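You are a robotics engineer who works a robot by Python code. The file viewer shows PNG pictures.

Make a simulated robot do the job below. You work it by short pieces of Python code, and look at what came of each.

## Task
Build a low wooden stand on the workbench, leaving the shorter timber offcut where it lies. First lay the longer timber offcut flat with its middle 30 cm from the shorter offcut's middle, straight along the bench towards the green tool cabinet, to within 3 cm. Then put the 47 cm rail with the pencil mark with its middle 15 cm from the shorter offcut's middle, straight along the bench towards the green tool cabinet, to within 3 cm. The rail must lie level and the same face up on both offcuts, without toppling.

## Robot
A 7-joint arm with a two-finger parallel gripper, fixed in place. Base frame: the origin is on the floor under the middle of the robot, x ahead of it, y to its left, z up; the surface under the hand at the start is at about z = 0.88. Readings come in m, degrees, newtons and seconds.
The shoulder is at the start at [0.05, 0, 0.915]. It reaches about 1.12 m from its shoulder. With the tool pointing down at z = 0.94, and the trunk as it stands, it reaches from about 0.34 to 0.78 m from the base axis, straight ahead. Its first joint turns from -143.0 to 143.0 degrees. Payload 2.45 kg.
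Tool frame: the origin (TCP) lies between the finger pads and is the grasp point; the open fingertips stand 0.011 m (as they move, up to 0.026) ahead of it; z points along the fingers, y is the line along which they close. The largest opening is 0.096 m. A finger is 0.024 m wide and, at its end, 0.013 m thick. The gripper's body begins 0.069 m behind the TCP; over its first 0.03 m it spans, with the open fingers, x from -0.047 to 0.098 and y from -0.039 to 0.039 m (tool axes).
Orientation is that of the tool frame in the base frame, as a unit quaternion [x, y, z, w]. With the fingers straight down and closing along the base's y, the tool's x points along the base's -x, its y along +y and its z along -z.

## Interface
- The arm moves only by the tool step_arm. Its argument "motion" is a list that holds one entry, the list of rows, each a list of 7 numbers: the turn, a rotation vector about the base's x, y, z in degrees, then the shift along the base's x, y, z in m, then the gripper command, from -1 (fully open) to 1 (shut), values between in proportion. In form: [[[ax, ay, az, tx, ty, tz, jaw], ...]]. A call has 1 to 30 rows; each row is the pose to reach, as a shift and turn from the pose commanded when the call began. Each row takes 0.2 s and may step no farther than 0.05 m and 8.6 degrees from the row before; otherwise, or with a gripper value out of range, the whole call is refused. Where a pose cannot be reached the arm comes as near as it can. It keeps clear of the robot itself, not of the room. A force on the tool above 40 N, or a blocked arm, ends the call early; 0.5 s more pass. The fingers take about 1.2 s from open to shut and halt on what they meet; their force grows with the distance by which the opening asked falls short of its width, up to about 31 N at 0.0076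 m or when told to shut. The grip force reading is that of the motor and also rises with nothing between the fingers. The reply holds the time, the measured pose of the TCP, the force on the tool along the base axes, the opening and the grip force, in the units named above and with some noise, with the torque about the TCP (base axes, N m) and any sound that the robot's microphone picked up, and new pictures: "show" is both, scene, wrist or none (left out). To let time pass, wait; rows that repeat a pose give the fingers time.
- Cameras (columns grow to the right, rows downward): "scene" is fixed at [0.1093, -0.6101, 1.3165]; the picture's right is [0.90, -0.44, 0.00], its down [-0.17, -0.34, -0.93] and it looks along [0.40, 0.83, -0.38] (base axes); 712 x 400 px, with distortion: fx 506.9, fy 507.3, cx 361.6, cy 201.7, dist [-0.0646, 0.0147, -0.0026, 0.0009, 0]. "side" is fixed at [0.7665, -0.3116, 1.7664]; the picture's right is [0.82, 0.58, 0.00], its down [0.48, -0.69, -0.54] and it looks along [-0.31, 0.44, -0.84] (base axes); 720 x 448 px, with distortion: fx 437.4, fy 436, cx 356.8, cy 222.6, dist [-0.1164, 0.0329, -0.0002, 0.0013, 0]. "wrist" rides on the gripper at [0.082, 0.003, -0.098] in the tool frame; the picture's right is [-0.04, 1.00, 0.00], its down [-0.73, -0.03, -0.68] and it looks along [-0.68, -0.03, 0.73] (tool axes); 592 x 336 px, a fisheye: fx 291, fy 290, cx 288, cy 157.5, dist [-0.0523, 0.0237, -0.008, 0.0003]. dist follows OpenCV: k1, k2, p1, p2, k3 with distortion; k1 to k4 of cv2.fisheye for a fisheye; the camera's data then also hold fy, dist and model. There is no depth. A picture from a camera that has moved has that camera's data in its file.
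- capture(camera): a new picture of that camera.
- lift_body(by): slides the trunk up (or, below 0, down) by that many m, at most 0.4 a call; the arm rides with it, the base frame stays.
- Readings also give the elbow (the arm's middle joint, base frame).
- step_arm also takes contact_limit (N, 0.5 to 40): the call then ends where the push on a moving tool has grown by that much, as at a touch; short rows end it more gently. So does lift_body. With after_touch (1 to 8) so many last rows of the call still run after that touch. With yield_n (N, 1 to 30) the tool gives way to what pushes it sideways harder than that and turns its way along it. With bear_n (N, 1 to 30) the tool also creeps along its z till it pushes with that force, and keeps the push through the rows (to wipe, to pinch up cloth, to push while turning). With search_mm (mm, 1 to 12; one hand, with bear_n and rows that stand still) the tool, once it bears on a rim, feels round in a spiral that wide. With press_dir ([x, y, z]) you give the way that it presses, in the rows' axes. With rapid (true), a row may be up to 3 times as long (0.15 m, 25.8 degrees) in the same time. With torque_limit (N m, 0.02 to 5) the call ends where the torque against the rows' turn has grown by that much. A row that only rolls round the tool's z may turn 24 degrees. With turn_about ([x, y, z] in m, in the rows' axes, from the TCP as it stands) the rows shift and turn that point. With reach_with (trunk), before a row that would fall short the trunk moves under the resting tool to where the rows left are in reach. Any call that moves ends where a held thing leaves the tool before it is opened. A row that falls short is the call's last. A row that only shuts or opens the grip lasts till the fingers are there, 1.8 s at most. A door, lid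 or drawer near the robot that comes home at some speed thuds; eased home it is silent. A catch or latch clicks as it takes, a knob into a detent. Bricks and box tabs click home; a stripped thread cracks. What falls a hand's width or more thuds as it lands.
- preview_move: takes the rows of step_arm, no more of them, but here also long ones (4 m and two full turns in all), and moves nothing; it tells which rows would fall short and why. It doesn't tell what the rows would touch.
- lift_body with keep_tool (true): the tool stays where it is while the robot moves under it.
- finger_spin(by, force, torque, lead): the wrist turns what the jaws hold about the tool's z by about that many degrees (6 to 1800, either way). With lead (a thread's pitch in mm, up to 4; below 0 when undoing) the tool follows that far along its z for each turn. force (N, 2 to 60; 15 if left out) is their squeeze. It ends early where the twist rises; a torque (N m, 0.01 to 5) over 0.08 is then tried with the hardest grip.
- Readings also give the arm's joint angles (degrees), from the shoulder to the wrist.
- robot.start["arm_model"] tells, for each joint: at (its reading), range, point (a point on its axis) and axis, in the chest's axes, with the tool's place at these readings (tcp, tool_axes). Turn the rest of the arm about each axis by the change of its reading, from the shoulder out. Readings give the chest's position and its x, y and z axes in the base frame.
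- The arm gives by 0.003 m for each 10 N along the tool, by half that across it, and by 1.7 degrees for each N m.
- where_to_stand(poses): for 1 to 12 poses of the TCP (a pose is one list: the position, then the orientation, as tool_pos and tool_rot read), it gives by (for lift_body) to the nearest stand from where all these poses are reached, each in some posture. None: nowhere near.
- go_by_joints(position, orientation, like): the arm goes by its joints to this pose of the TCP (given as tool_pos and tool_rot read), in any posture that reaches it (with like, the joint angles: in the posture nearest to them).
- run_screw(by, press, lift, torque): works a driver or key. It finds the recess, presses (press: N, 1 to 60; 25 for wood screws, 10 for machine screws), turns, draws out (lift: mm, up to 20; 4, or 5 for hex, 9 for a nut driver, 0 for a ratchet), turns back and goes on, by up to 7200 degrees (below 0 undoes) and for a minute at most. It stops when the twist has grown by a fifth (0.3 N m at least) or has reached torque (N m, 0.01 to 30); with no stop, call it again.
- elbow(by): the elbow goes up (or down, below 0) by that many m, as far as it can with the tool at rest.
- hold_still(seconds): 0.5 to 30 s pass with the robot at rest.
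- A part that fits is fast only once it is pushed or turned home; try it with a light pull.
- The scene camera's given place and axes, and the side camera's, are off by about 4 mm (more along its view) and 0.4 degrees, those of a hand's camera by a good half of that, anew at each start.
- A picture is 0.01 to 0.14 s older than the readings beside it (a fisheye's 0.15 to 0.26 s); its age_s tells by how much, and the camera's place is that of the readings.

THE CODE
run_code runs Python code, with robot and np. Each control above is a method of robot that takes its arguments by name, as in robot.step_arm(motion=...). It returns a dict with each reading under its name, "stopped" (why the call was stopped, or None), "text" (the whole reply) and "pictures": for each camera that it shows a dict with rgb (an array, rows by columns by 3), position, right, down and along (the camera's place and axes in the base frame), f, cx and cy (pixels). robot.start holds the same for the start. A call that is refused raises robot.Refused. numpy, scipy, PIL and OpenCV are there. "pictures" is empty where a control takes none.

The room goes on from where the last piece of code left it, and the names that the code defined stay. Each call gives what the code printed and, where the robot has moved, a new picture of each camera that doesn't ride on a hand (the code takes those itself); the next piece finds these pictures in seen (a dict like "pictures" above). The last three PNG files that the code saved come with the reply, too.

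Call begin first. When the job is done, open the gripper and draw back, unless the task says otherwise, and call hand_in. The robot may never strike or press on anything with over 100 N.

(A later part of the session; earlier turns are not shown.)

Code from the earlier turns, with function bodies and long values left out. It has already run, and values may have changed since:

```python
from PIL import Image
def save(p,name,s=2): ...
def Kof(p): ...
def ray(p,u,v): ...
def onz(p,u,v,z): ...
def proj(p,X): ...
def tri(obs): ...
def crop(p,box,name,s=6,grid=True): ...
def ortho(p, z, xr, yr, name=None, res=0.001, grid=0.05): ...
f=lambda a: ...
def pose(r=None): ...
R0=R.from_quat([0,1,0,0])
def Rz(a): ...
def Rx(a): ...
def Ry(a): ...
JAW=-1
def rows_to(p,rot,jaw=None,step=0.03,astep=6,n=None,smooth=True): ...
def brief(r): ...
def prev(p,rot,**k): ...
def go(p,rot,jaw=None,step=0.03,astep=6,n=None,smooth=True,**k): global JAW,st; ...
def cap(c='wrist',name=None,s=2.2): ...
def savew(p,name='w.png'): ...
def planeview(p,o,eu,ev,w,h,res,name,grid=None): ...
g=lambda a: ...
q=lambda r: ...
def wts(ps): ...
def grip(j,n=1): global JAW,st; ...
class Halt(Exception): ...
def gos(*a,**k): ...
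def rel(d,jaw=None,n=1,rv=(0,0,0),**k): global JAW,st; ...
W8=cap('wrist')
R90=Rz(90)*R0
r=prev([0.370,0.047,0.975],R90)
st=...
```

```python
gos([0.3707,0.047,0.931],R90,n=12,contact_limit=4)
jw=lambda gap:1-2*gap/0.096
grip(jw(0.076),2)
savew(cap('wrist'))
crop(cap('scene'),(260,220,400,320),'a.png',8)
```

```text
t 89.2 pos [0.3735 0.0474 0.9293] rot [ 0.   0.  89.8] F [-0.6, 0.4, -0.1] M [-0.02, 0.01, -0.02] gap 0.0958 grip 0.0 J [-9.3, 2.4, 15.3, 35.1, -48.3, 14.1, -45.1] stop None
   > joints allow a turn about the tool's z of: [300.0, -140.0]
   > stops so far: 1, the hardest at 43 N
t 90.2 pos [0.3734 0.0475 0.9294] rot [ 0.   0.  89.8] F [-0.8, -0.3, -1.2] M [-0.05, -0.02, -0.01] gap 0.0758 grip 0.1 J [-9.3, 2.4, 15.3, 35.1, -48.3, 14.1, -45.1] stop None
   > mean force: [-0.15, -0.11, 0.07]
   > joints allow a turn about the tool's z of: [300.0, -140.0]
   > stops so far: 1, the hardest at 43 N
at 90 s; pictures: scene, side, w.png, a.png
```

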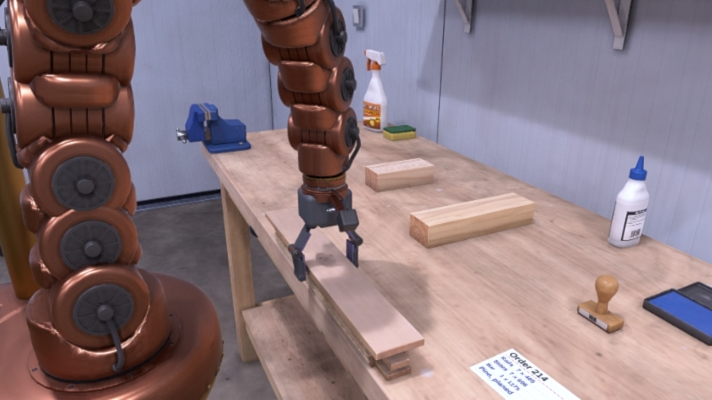

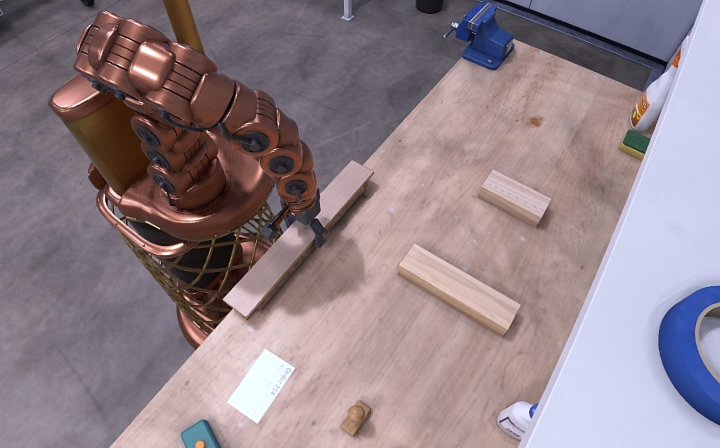

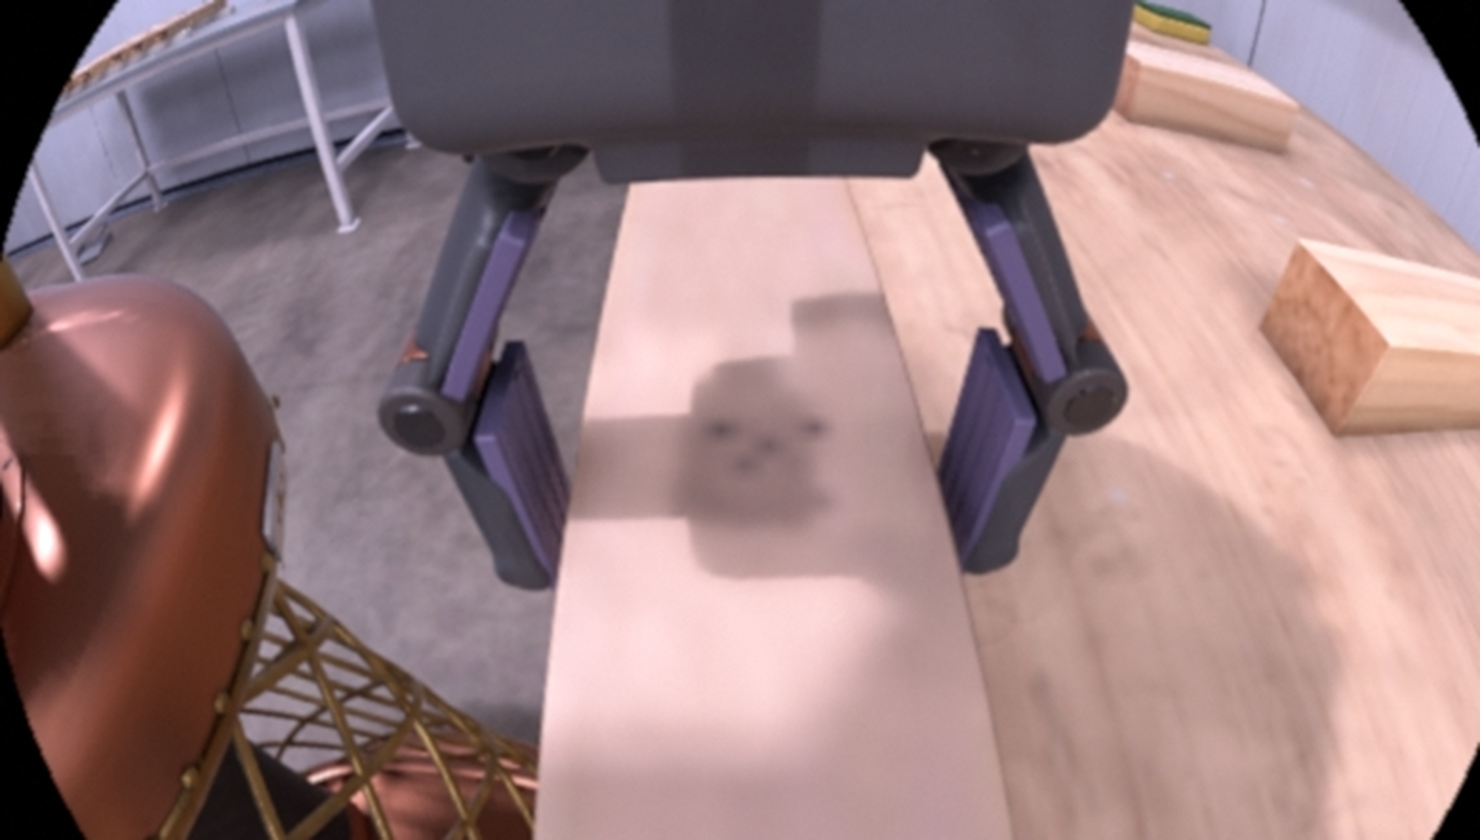

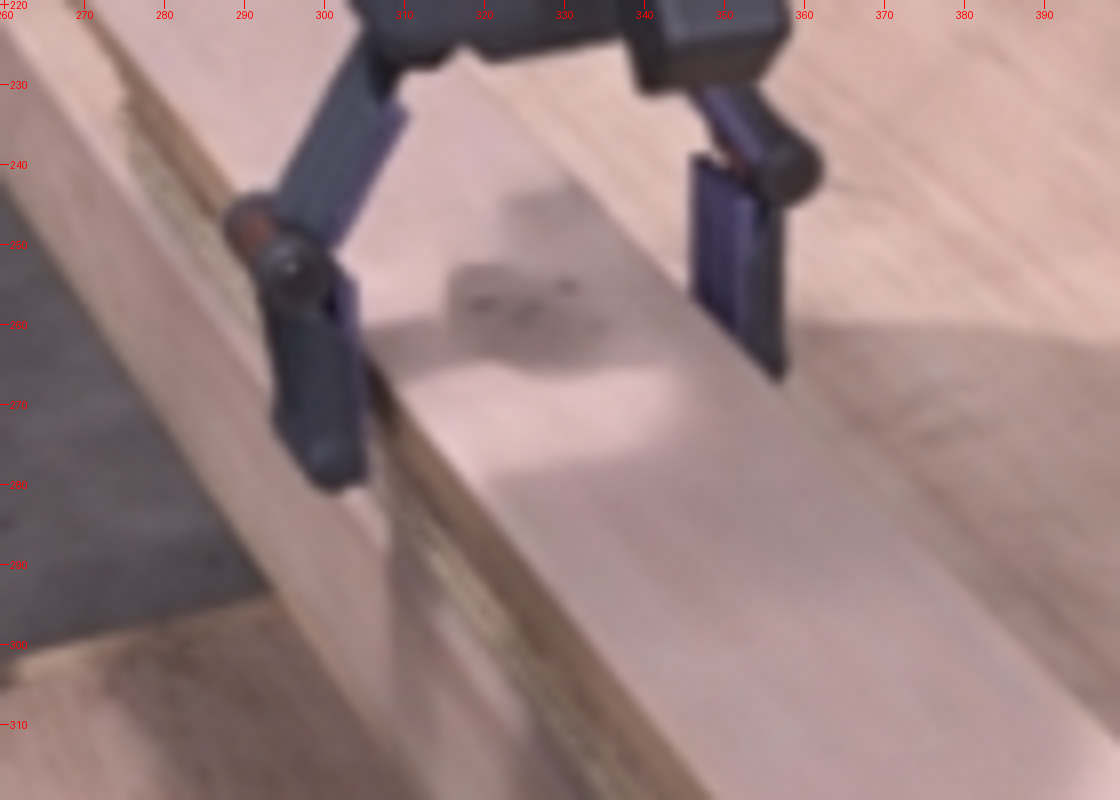

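```python
grip(jw(0.063),2)
grip(1,4)
A=cap('wrist')
zg=st['tool_pos']; print(zg)
r=rel([0,0,0.012],n=8)
if r['stopped']: raise Halt()
st=robot.hold_still(seconds=1.5); brief(st)
B=cap('wrist')
Image.fromarray(np.vstack([A['rgb'][::-1,::-1],B['rgb'][::-1,::-1]])).resize((1184,1344),Image.LANCZOS).save('w.png')
crop(cap('scene'),(250,195,440,395),'a.png',6)
```

```text
t 91.2 pos [0.3733 0.0476 0.9294] rot [ 0.   0.  89.8] F [-0.3, -1.1, -0.4] M [-0.11, -0.06, -0.07] gap 0.0668 grip 12.3 J [-9.3, 2.4, 15.3, 35.1, -48.3, 14.1, -45.1] stop None
   > mean force: [-0.02, 0.15, 0.09]
   > joints allow a turn about the tool's z of: [300.0, -140.0]
   > stops so far: 1, the hardest at 43 N
t 92.4 pos [0.3732 0.0476 0.9294] rot [ 0.   0.  89.8] F [-0.7, -0.3, 0.0] M [-0.33, -0.04, -0.18] gap 0.0665 grip 29.7 J [-9.3, 2.4, 15.3, 35.1, -48.3, 14.2, -45.1] stop None
   > mean force: [-0.24, -0.61, 0.52]
   > joints allow a turn about the tool's z of: [300.0, -140.0]
   > stops so far: 1, the hardest at 43 N
[0.3732, 0.0476, 0.9294]
t 94.3 pos [0.3716 0.0488 0.9403] rot [ 0.   0.  89.8] F [-0.3, -0.2, -6.0] M [0.0, 0.03, 0.0] gap 0.0665 grip 30.0 J [-9.8, 1.9, 16.1, 34.8, -48.0, 15.2, -45.7] stop None
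   > joints allow a turn about the tool's z of: [300.0, -140.0]
   > stops so far: 1, the hardest at 43 N
t 95.8 pos [0.3716 0.0488 0.9401] rot [ 0.   0.  89.8] F [0.2, 1.0, -5.3] M [-0.01, 0.02, 0.02] gap 0.0665 grip 29.9 J [-9.8, 1.9, 16.1, 34.8, -48.0, 15.2, -45.7] stop None
   > mean force: [-0.09, 0.14, -5.99]
   > stops so far: 1, the hardest at 43 N
at 96 s; pictures: scene, side, w.png, a.png
```

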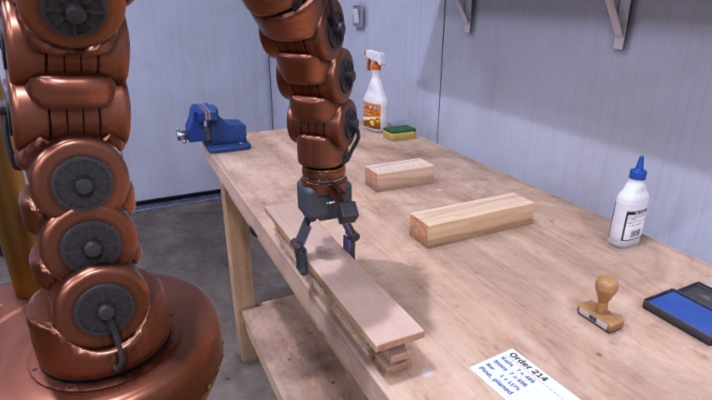

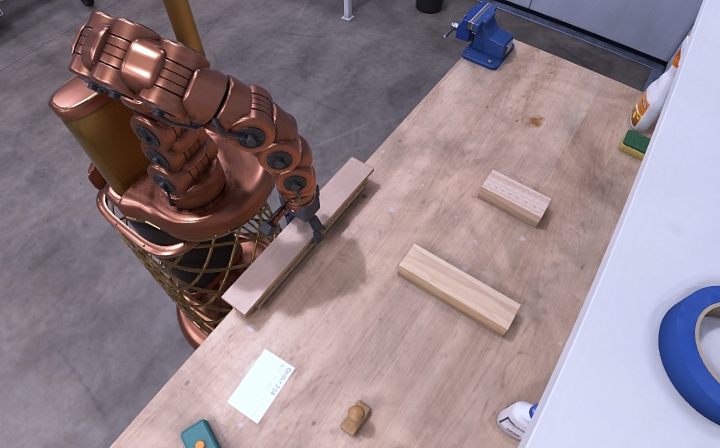

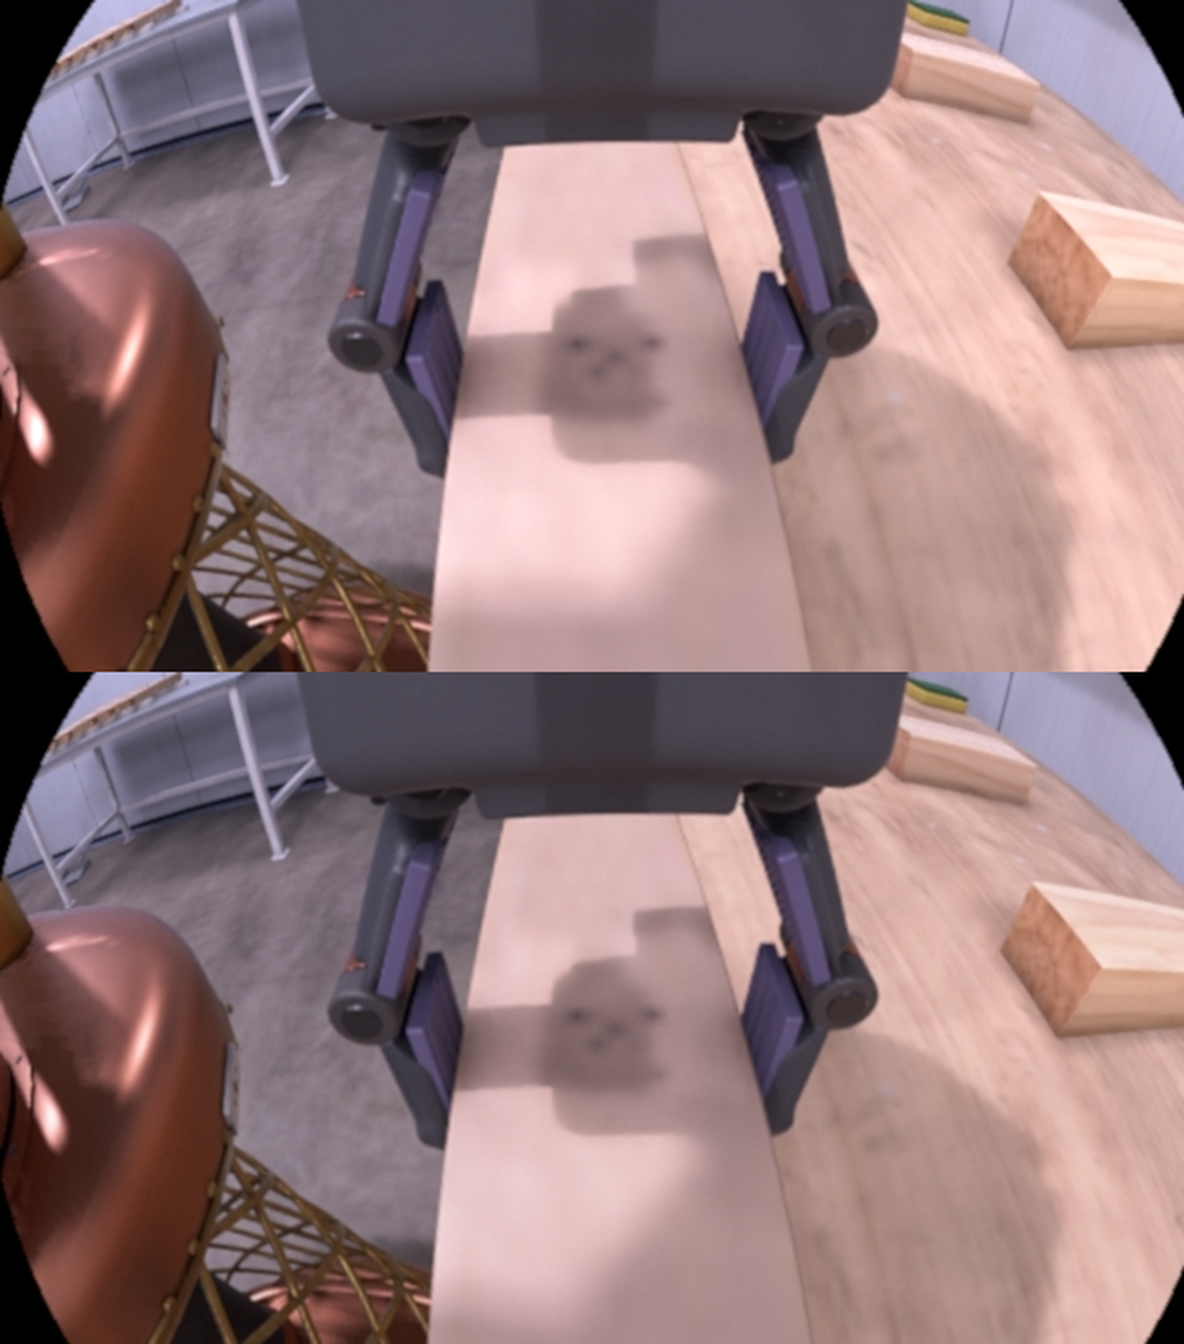

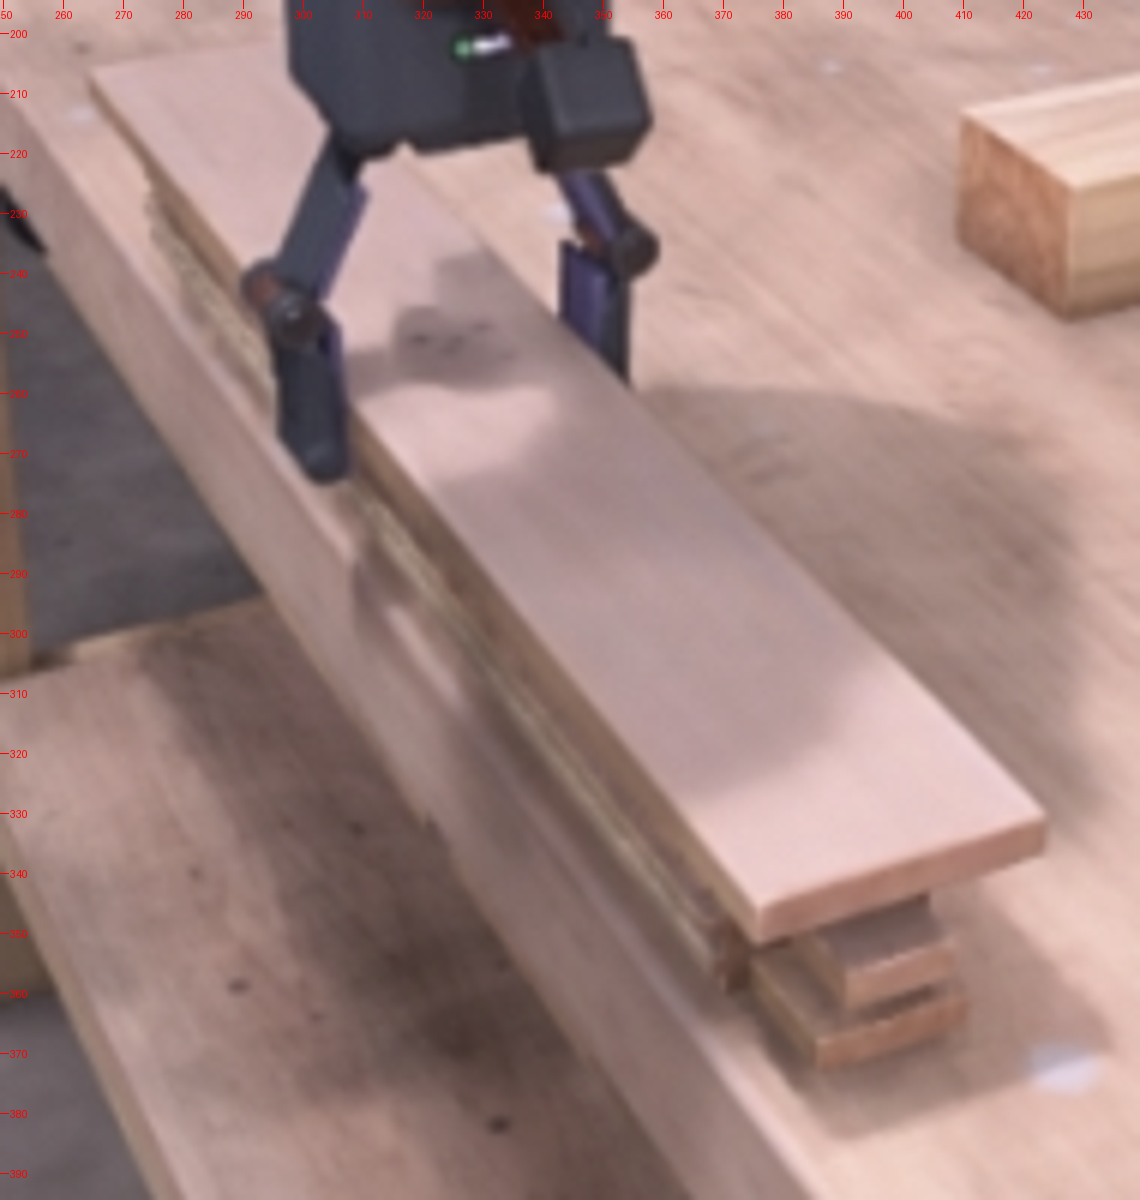

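```python
rel([0,0,-0.012],n=12,contact_limit=6)
st=robot.hold_still(seconds=0.6); brief(st)
def prevpath(pts):
    p0,r0=pose(); rows=[[*map(float,(r*r0.inv()).as_rotvec(degrees=True)),*map(float,np.array(p)-p0),float(JAW)] for p,r in pts]
    print(robot.preview_move(motion=[rows])['text'])
for a in (0,8,12):
    Ra=Rx(a)*R90
    print('lean',a)
    prevpath([([0.371,0.047,0.92],Ra),([0.371,0.047,0.935],Ra),([0.45,0.15,0.935],Ra),([0.53,0.278,0.935],Ra),([0.54,0.278,0.985],Ra),([0.62,0.278,0.985],Ra),([0.68,0.278,0.985],Ra),([0.71,0.278,0.985],Ra),([0.723,0.278,0.985],Ra),([0.723,0.278,0.965],Ra),([0.723,0.278,1.0],Ra)])
```

```text
t 98.5 pos [0.3732 0.0477 0.9301] rot [ 0.   0.  89.8] F [-1.0, 0.5, -5.1] M [0.0, 0.02, 0.0] gap 0.0665 grip 29.7 J [-9.2, 2.4, 15.2, 35.1, -48.2, 14.1, -45.2] stop None
   > joints allow a turn about the tool's z of: [300.0, -140.0]
   > stops so far: 1, the hardest at 43 N
t 99.1 pos [0.3732 0.0478 0.9302] rot [ 0.   0.  89.8] F [-0.6, -0.5, -6.0] M [0.0, -0.02, 0.03] gap 0.0665 grip 29.6 J [-9.2, 2.4, 15.2, 35.1, -48.2, 14.2, -45.2] stop None
   > mean force: [-0.2, 0.17, -5.94]
   > stops so far: 1, the hardest at 43 N
lean 0
would fall short: row 9, 11 (row 9: joint 6 at its end (1 is at the shoulder); short by 0.006 m and 0.0 degrees; the last pose is in reach with the trunk moved by 0.05 m; with reach_with the robot looks for a place from which the rows are in reach)
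lean 8
every row is in reach
lean 12
every row is in reach
at 99 s; pictures: scene, side
```

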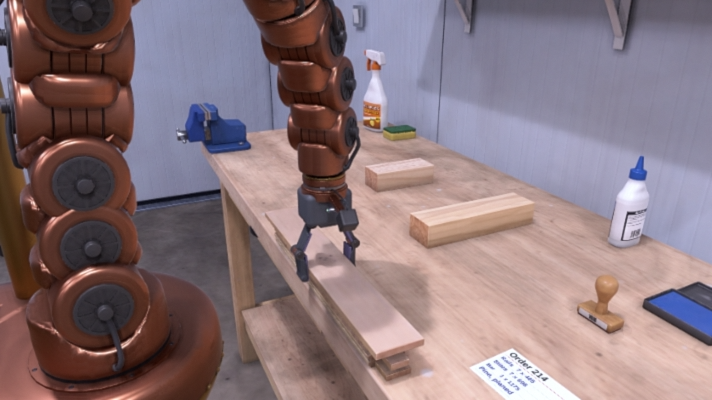

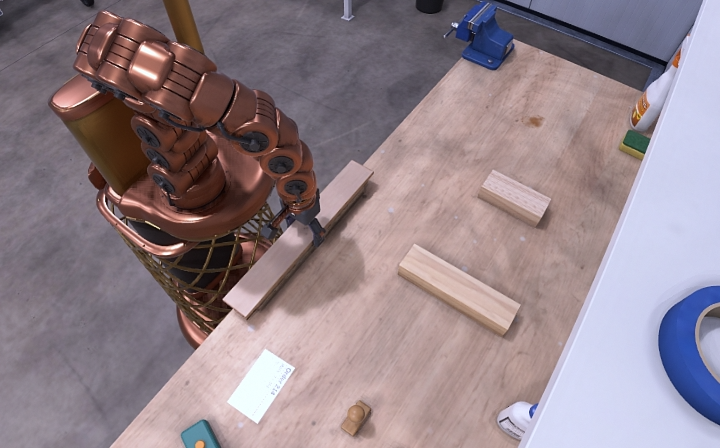

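```python
for i in range(6):
    rel([0,0,-0.001],n=2)
    st=robot.hold_still(seconds=0.6); fz=st['mean force'][2] if 'mean force' in st else st['wrist_force'][2]
    print('fz',fz,st['tool_pos'],st['moment'])
    if fz>-1.2: break
```

```text
t 99.7 pos [0.3732 0.0479 0.9299] rot [ 0.   0.  89.8] F [-0.8, 0.3, -4.0] M [-0.29, 0.02, -0.15] gap 0.0665 grip 29.9 J [-9.3, 2.4, 15.2, 35.1, -48.2, 14.1, -45.2] stop None
   > joints allow a turn about the tool's z of: [300.0, -140.0]
   > stops so far: 1, the hardest at 43 N
fz -2.77 [0.3732, 0.048, 0.9299] [-0.33, -0.06, -0.2]
t 100.8 pos [0.3732 0.048  0.9299] rot [ 0.   0.  89.8] F [-0.6, -0.8, -0.9] M [-0.04, 0.02, 0.07] gap 0.0665 grip 29.8 J [-9.3, 2.4, 15.2, 35.1, -48.2, 14.1, -45.2] stop None
   > joints allow a turn about the tool's z of: [300.0, -140.0]
   > stops so far: 1, the hardest at 43 N
fz 0.13 [0.3732, 0.048, 0.9299] [0.08, -0.02, 0.09]
at 101 s; pictures: scene, side
```

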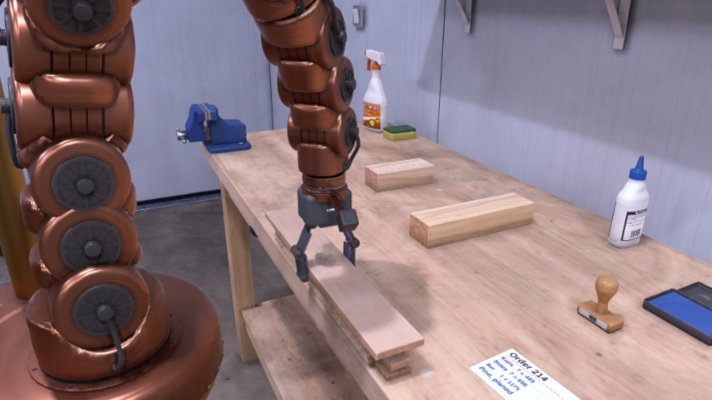

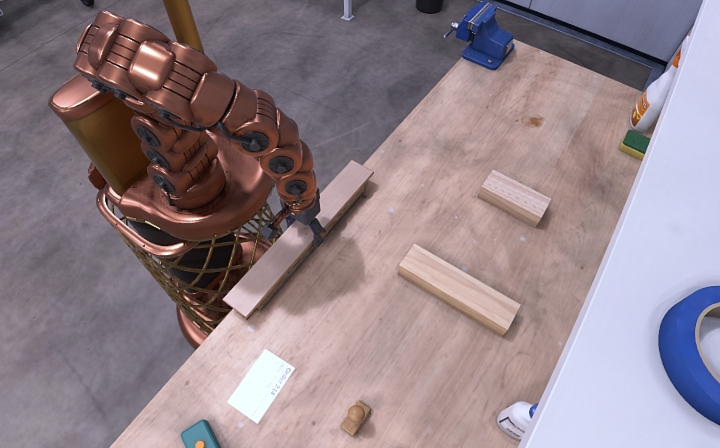

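```python
grip(-1)
RL=Rx(10)*Rz(89.8)*R0
gos([0.3725,0.0475,0.921],RL,n=12,contact_limit=4)
grip(jw(0.078),2)
W11=cap('wrist'); savew(W11)
ortho(W11,0.928,(0.30,0.45),(-0.02,0.2),'a.png',0.0002,grid=0.01)
```

```text
t 102.6 pos [0.3716 0.0477 0.9291] rot [ 0.   0.  89.8] F [-0.2, -0.3, 0.5] M [0.01, 0.01, 0.0] gap 0.0959 grip 0.1 J [-9.3, 2.4, 15.2, 35.1, -48.1, 14.1, -45.2] stop None
   > mean force: [0.11, -0.06, -1.28]
   > joints allow a turn about the tool's z of: [300.0, -140.0]
   > stops so far: 1, the hardest at 43 N
t 105.3 pos [0.3719 0.0476 0.9192] rot [ 7.8 -7.6 89.7] F [0.1, 0.4, -0.8] M [-0.02, -0.01, 0.0] gap 0.0959 grip 0.1 J [-0.1, 3.0, 20.0, 35.6, -51.1, 13.1, -52.7] stop None
   > joints allow a turn about the tool's z of: [310.0, -130.0]
   > stops so far: 1, the hardest at 43 N
t 106.3 pos [0.3717 0.0475 0.9192] rot [ 7.9 -8.3 89.6] F [-0.3, -0.1, -0.1] M [0.01, 0.02, -0.01] gap 0.0779 grip 0.1 J [0.4, 3.0, 20.1, 35.7, -51.2, 13.0, -53.0] stop None
   > mean force: [-0.14, -0.15, -0.18]
   > joints allow a turn about the tool's z of: [310.0, -130.0]
   > stops so far: 1, the hardest at 43 N
at 106 s; pictures: scene, side, w.png, a.png
```

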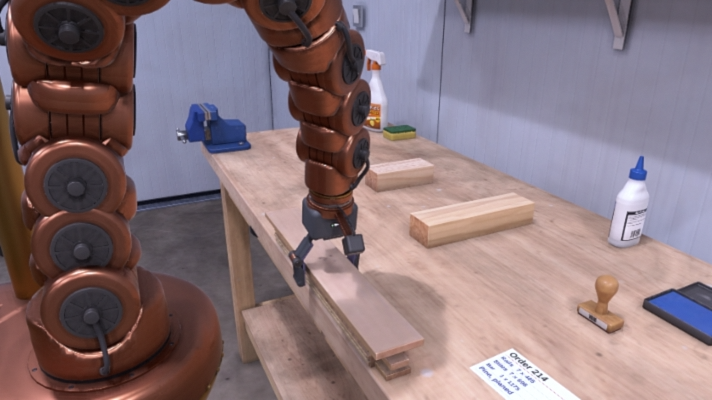

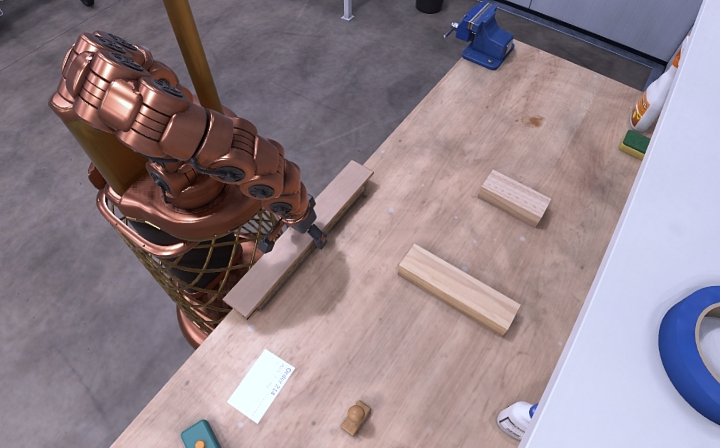

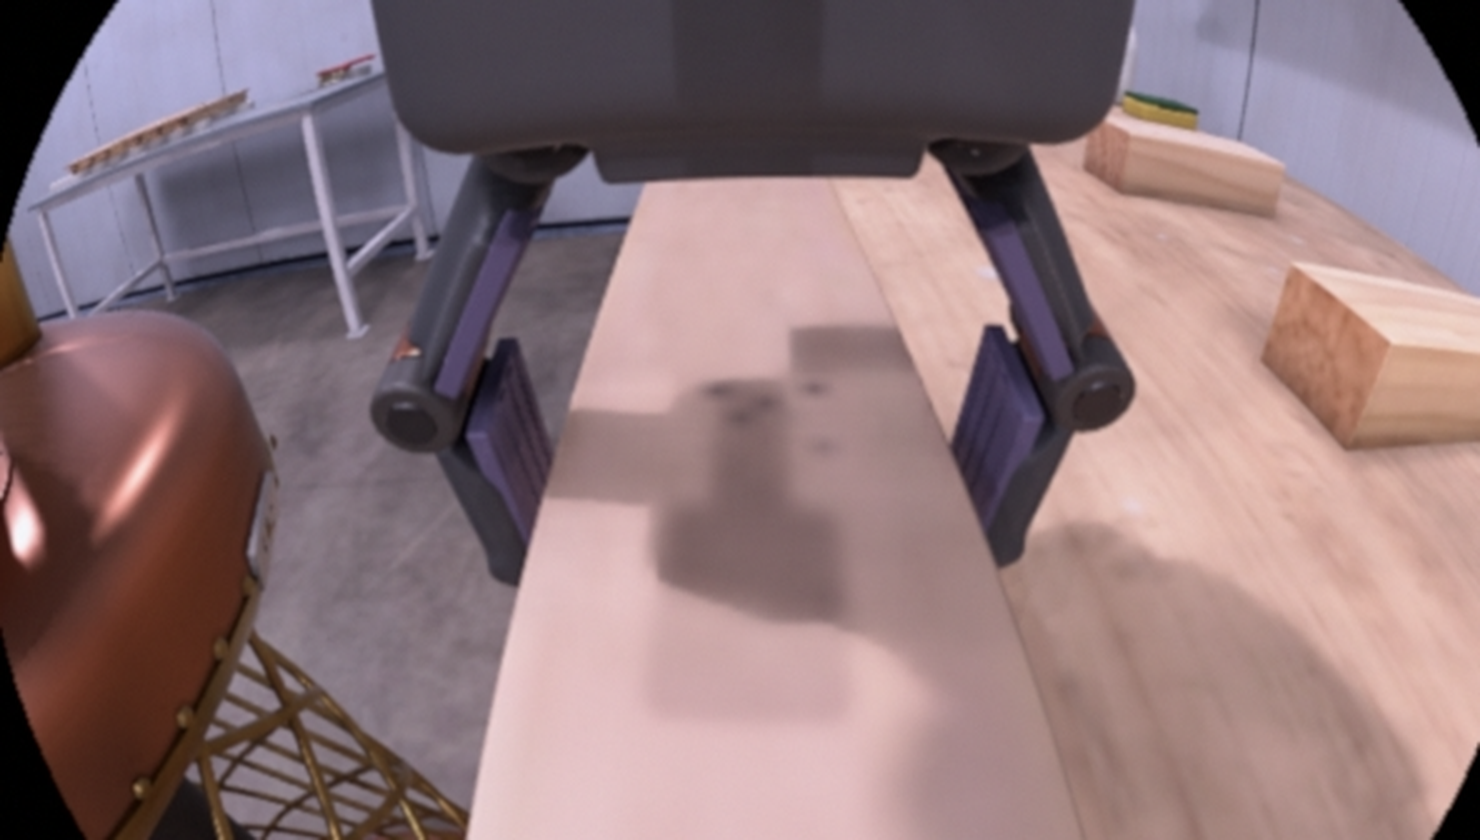

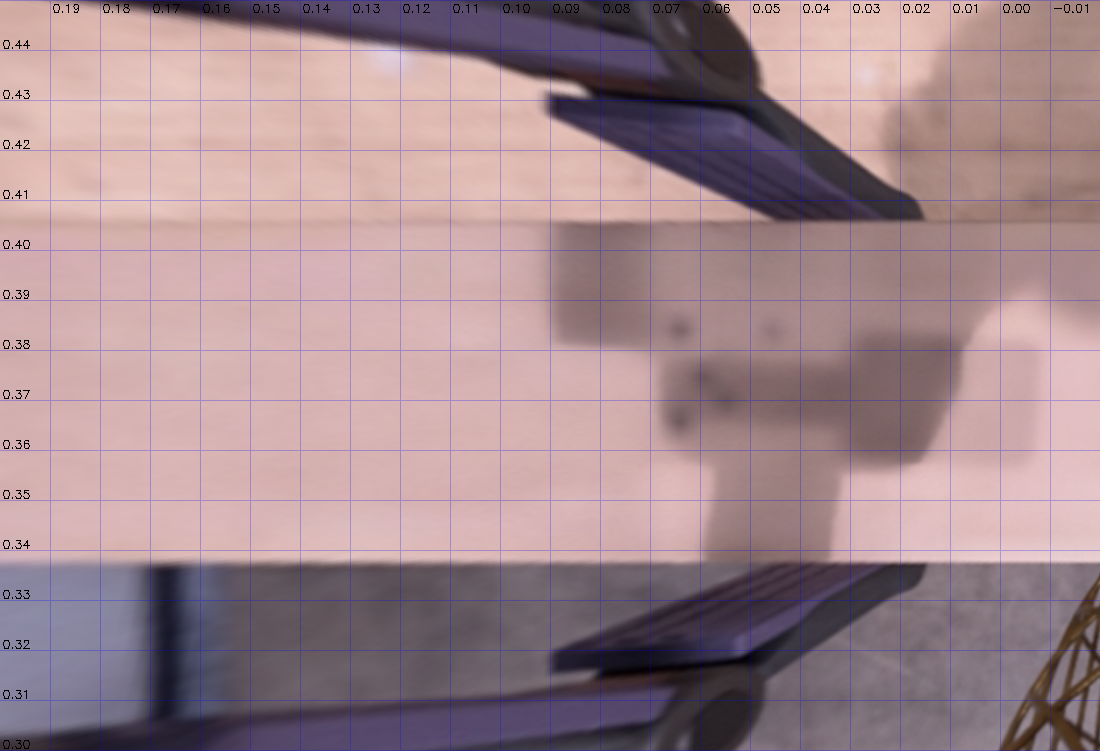

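```python
grip(jw(0.063),2)
grip(1,4)
pg,Rgrip=pose(); print(pg,(Rgrip*RL.inv()).as_rotvec(degrees=True))
A=cap('wrist')
r=rel([0,0,0.015],n=8)
if r['stopped']: raise Halt()
st=robot.hold_still(seconds=2); brief(st)
B=cap('wrist')
Image.fromarray(np.vstack([A['rgb'][::-1,::-1],B['rgb'][::-1,::-1]])).resize((1184,1344),Image.LANCZOS).save('w.png')
crop(cap('scene'),(250,195,440,395),'a.png',6)
prevpath([([0.42,0.09,0.935],Rgrip),([0.52,0.278,0.935],Rgrip),([0.53,0.278,0.982],Rgrip),([0.62,0.278,0.982],Rgrip),([0.68,0.278,0.982],Rgrip),([0.724,0.279,0.982],Rgrip),([0.724,0.279,0.96],Rgrip)])
```

```text
t 107.5 pos [0.3715 0.0475 0.9192] rot [ 8.  -8.3 89.6] F [-0.5, 0.3, 0.3] M [-0.06, 0.01, -0.03] gap 0.0659 grip 11.9 J [0.4, 3.0, 20.1, 35.7, -51.2, 13.0, -53.0] stop None
   > mean force: [-0.1, -0.09, 0.14]
   > joints allow a turn about the tool's z of: [310.0, -130.0]
   > stops so far: 1, the hardest at 43 N
t 108.7 pos [0.3715 0.0468 0.9198] rot [ 8.  -8.3 89.6] F [-0.3, -0.6, -0.5] M [0.3, 0.01, 0.16] gap 0.0659 grip 29.8 J [0.4, 3.0, 20.1, 35.7, -51.2, 13.0, -53.0] stop None
   > mean force: [-0.48, -0.33, 0.7]
   > joints allow a turn about the tool's z of: [310.0, -130.0]
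   > stops so far: 1, the hardest at 43 N
[0.3715 0.0468 0.9198] [ 0.3885501  -0.18275614  0.0212277 ]
t 110.7 pos [0.3721 0.0473 0.9365] rot [ 8.  -8.3 89.6] F [0.0, 1.0, -6.3] M [0.01, 0.03, 0.03] gap 0.0659 grip 30.0 J [-0.2, 2.3, 21.4, 35.3, -50.7, 14.4, -53.5] stop None
   > joints allow a turn about the tool's z of: [310.0, -130.0]
   > stops so far: 1, the hardest at 43 N
t 112.7 pos [0.3723 0.0473 0.9363] rot [ 8.  -8.3 89.6] F [-0.5, 0.4, -6.5] M [0.03, 0.04, 0.0] gap 0.0659 grip 29.9 J [-0.2, 2.3, 21.3, 35.3, -50.7, 14.4, -53.6] stop None
   > mean force: [-0.17, -0.1, -5.93]
   > stops so far: 1, the hardest at 43 N
every row is in reach
at 113 s; pictures: scene, side, w.png, a.png
```

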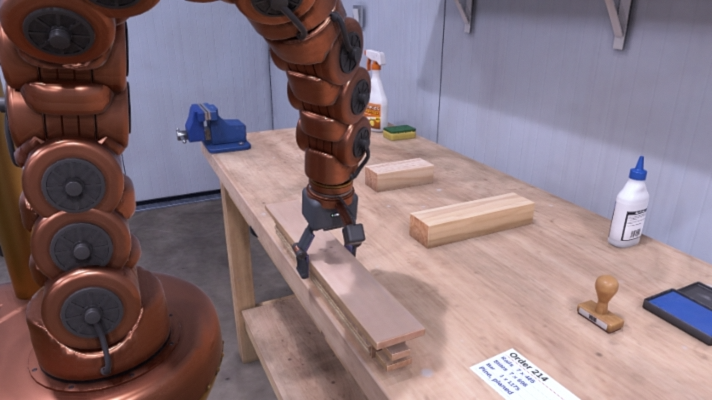

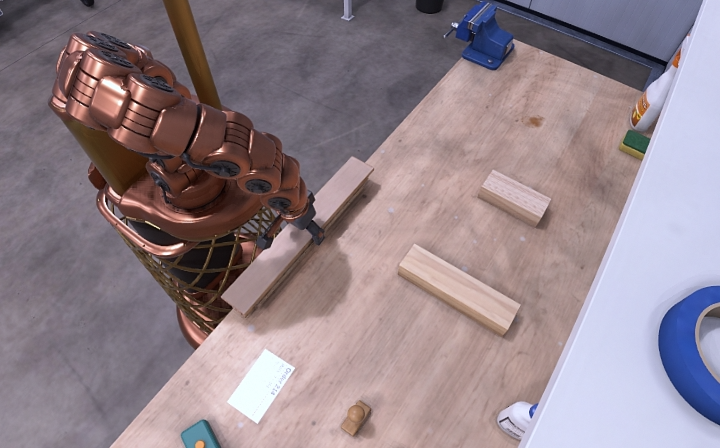

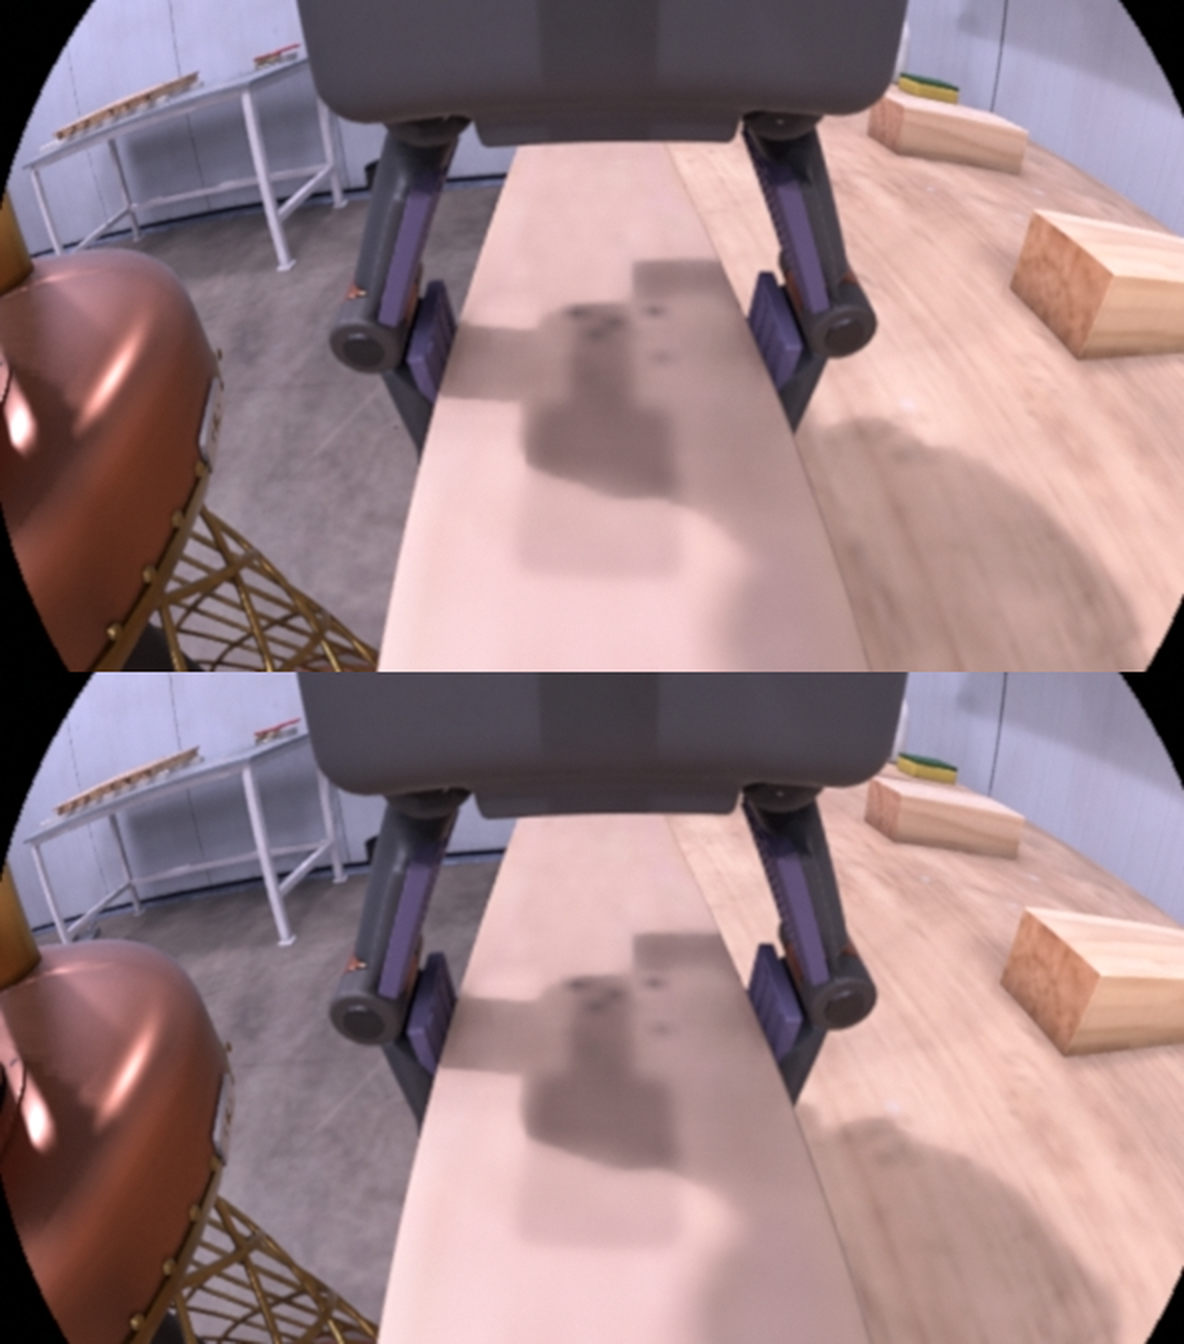

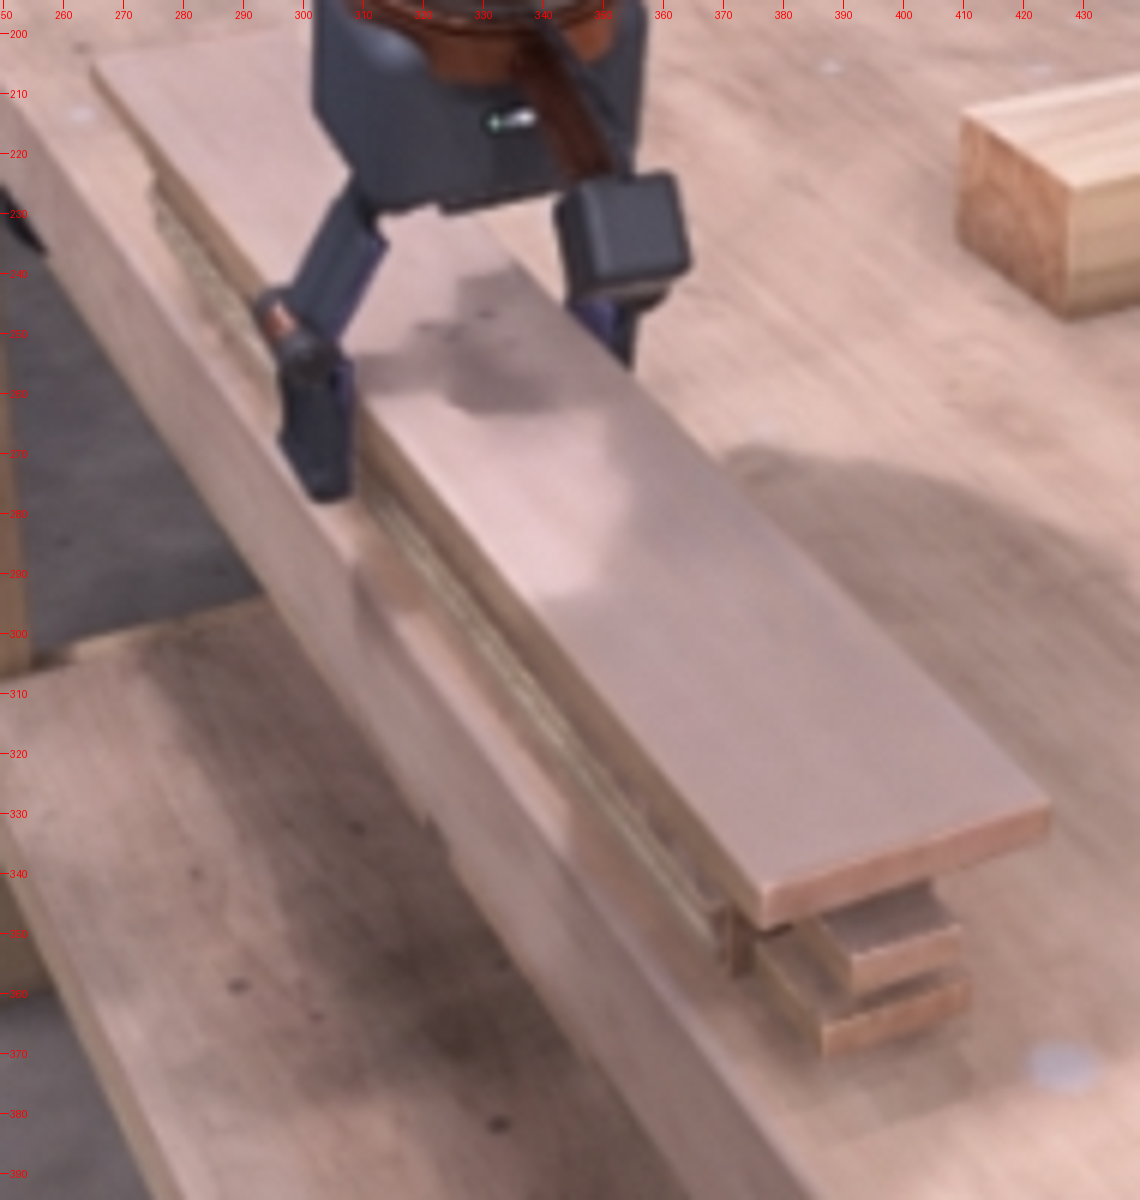

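```python
gos([0.46,0.07,0.936],Rgrip,n=20)
gos([0.52,0.277,0.936],Rgrip,n=30)
st=robot.hold_still(seconds=0.6); brief(st)
savew(cap('wrist'))
```

```text
t 117.0 pos [0.4602 0.0704 0.935 ] rot [ 8.  -8.3 89.6] F [1.0, 0.7, -5.7] M [0.04, 0.0, 0.02] gap 0.0659 grip 29.6 J [-13.9, 5.3, 24.2, 29.5, -48.6, 17.0, -57.1] stop None
   > joints allow a turn about the tool's z of: [300.0, -120.0]
   > stops so far: 1, the hardest at 43 N
t 123.3 pos [0.5205 0.2757 0.9345] rot [ 8.1 -8.  89.5] F [0.2, 0.4, -5.5] M [0.01, 0.0, 0.0] gap 0.0659 grip 29.5 J [-46.3, 10.2, 21.6, 21.4, -32.6, 18.6, -51.5] stop None
   > joints allow a turn about the tool's z of: [250.0, -120.0]
   > stops so far: 1, the hardest at 43 N
t 123.9 pos [0.5206 0.2758 0.9347] rot [ 8.1 -8.  89.5] F [0.3, -0.2, -6.0] M [-0.02, 0.02, -0.02] gap 0.0659 grip 30.2 J [-46.3, 10.2, 21.6, 21.4, -32.6, 18.6, -51.5] stop None
   > mean force: [0.11, -0.38, -6.05]
   > stops so far: 1, the hardest at 43 N
at 124 s; pictures: scene, side, w.png
```

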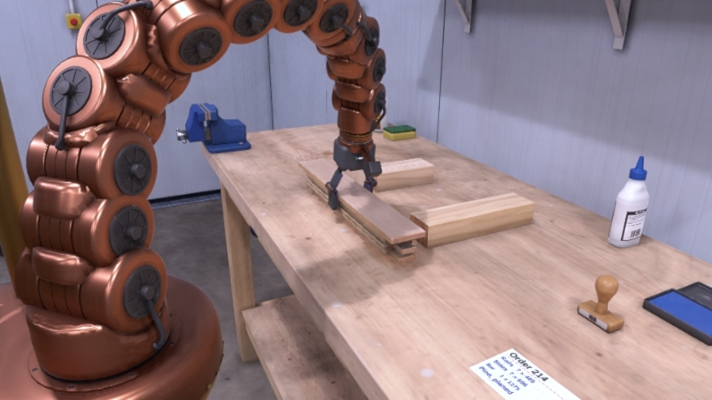

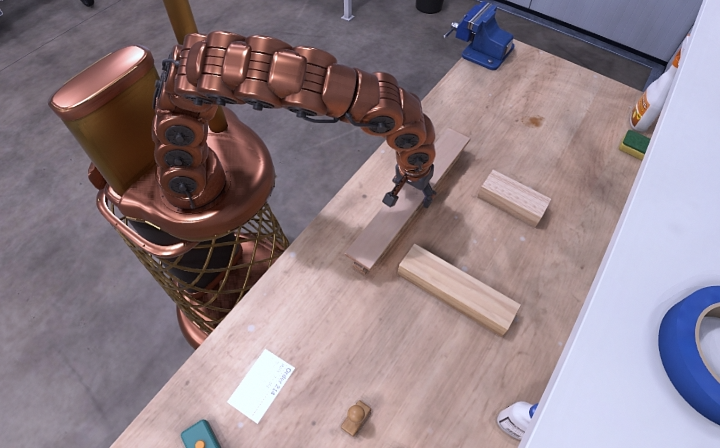

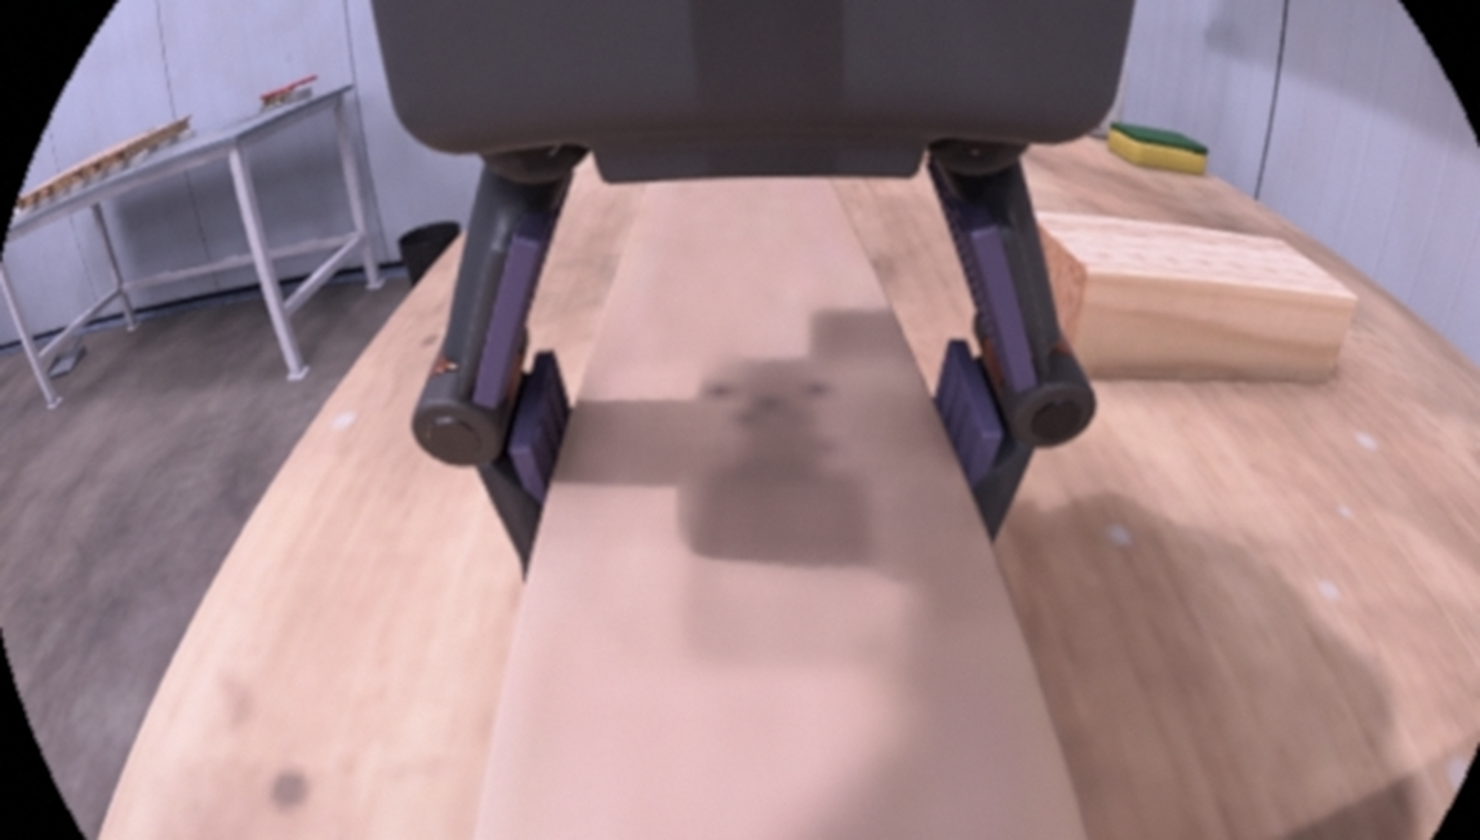

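```python
gos([0.53,0.277,0.984],Rgrip,n=14)
st=robot.hold_still(seconds=0.6); brief(st)
S2=cap('scene');D2=cap('side')
crop(S2,(290,110,470,260),'a.png',7); crop(D2,(330,100,560,300),'b.png',6)
prevpath([([0.62,0.278,0.984],Rgrip),([0.68,0.278,0.984],Rgrip),([0.724,0.278,0.984],Rgrip),([0.724,0.278,0.96],Rgrip)])
```

```text
t 126.8 pos [0.5282 0.277  0.9854] rot [ 8.2 -7.9 89.7] F [0.3, -0.2, -6.8] M [0.03, 0.02, 0.02] gap 0.0659 grip 29.7 J [-48.6, 9.4, 21.4, 19.4, -30.5, 21.6, -53.4] stop None
   > joints allow a turn about the tool's z of: [250.0, -120.0]
   > stops so far: 1, the hardest at 43 N
t 127.4 pos [0.5283 0.277  0.9855] rot [ 8.2 -7.9 89.6] F [-1.0, -0.8, -5.9] M [0.0, -0.01, -0.01] gap 0.0659 grip 29.7 J [-48.6, 9.4, 21.4, 19.4, -30.5, 21.6, -53.4] stop None
   > mean force: [0.15, -0.05, -5.97]
   > stops so far: 1, the hardest at 43 N
every row is in reach
at 127 s; pictures: scene, side, a.png, b.png
```

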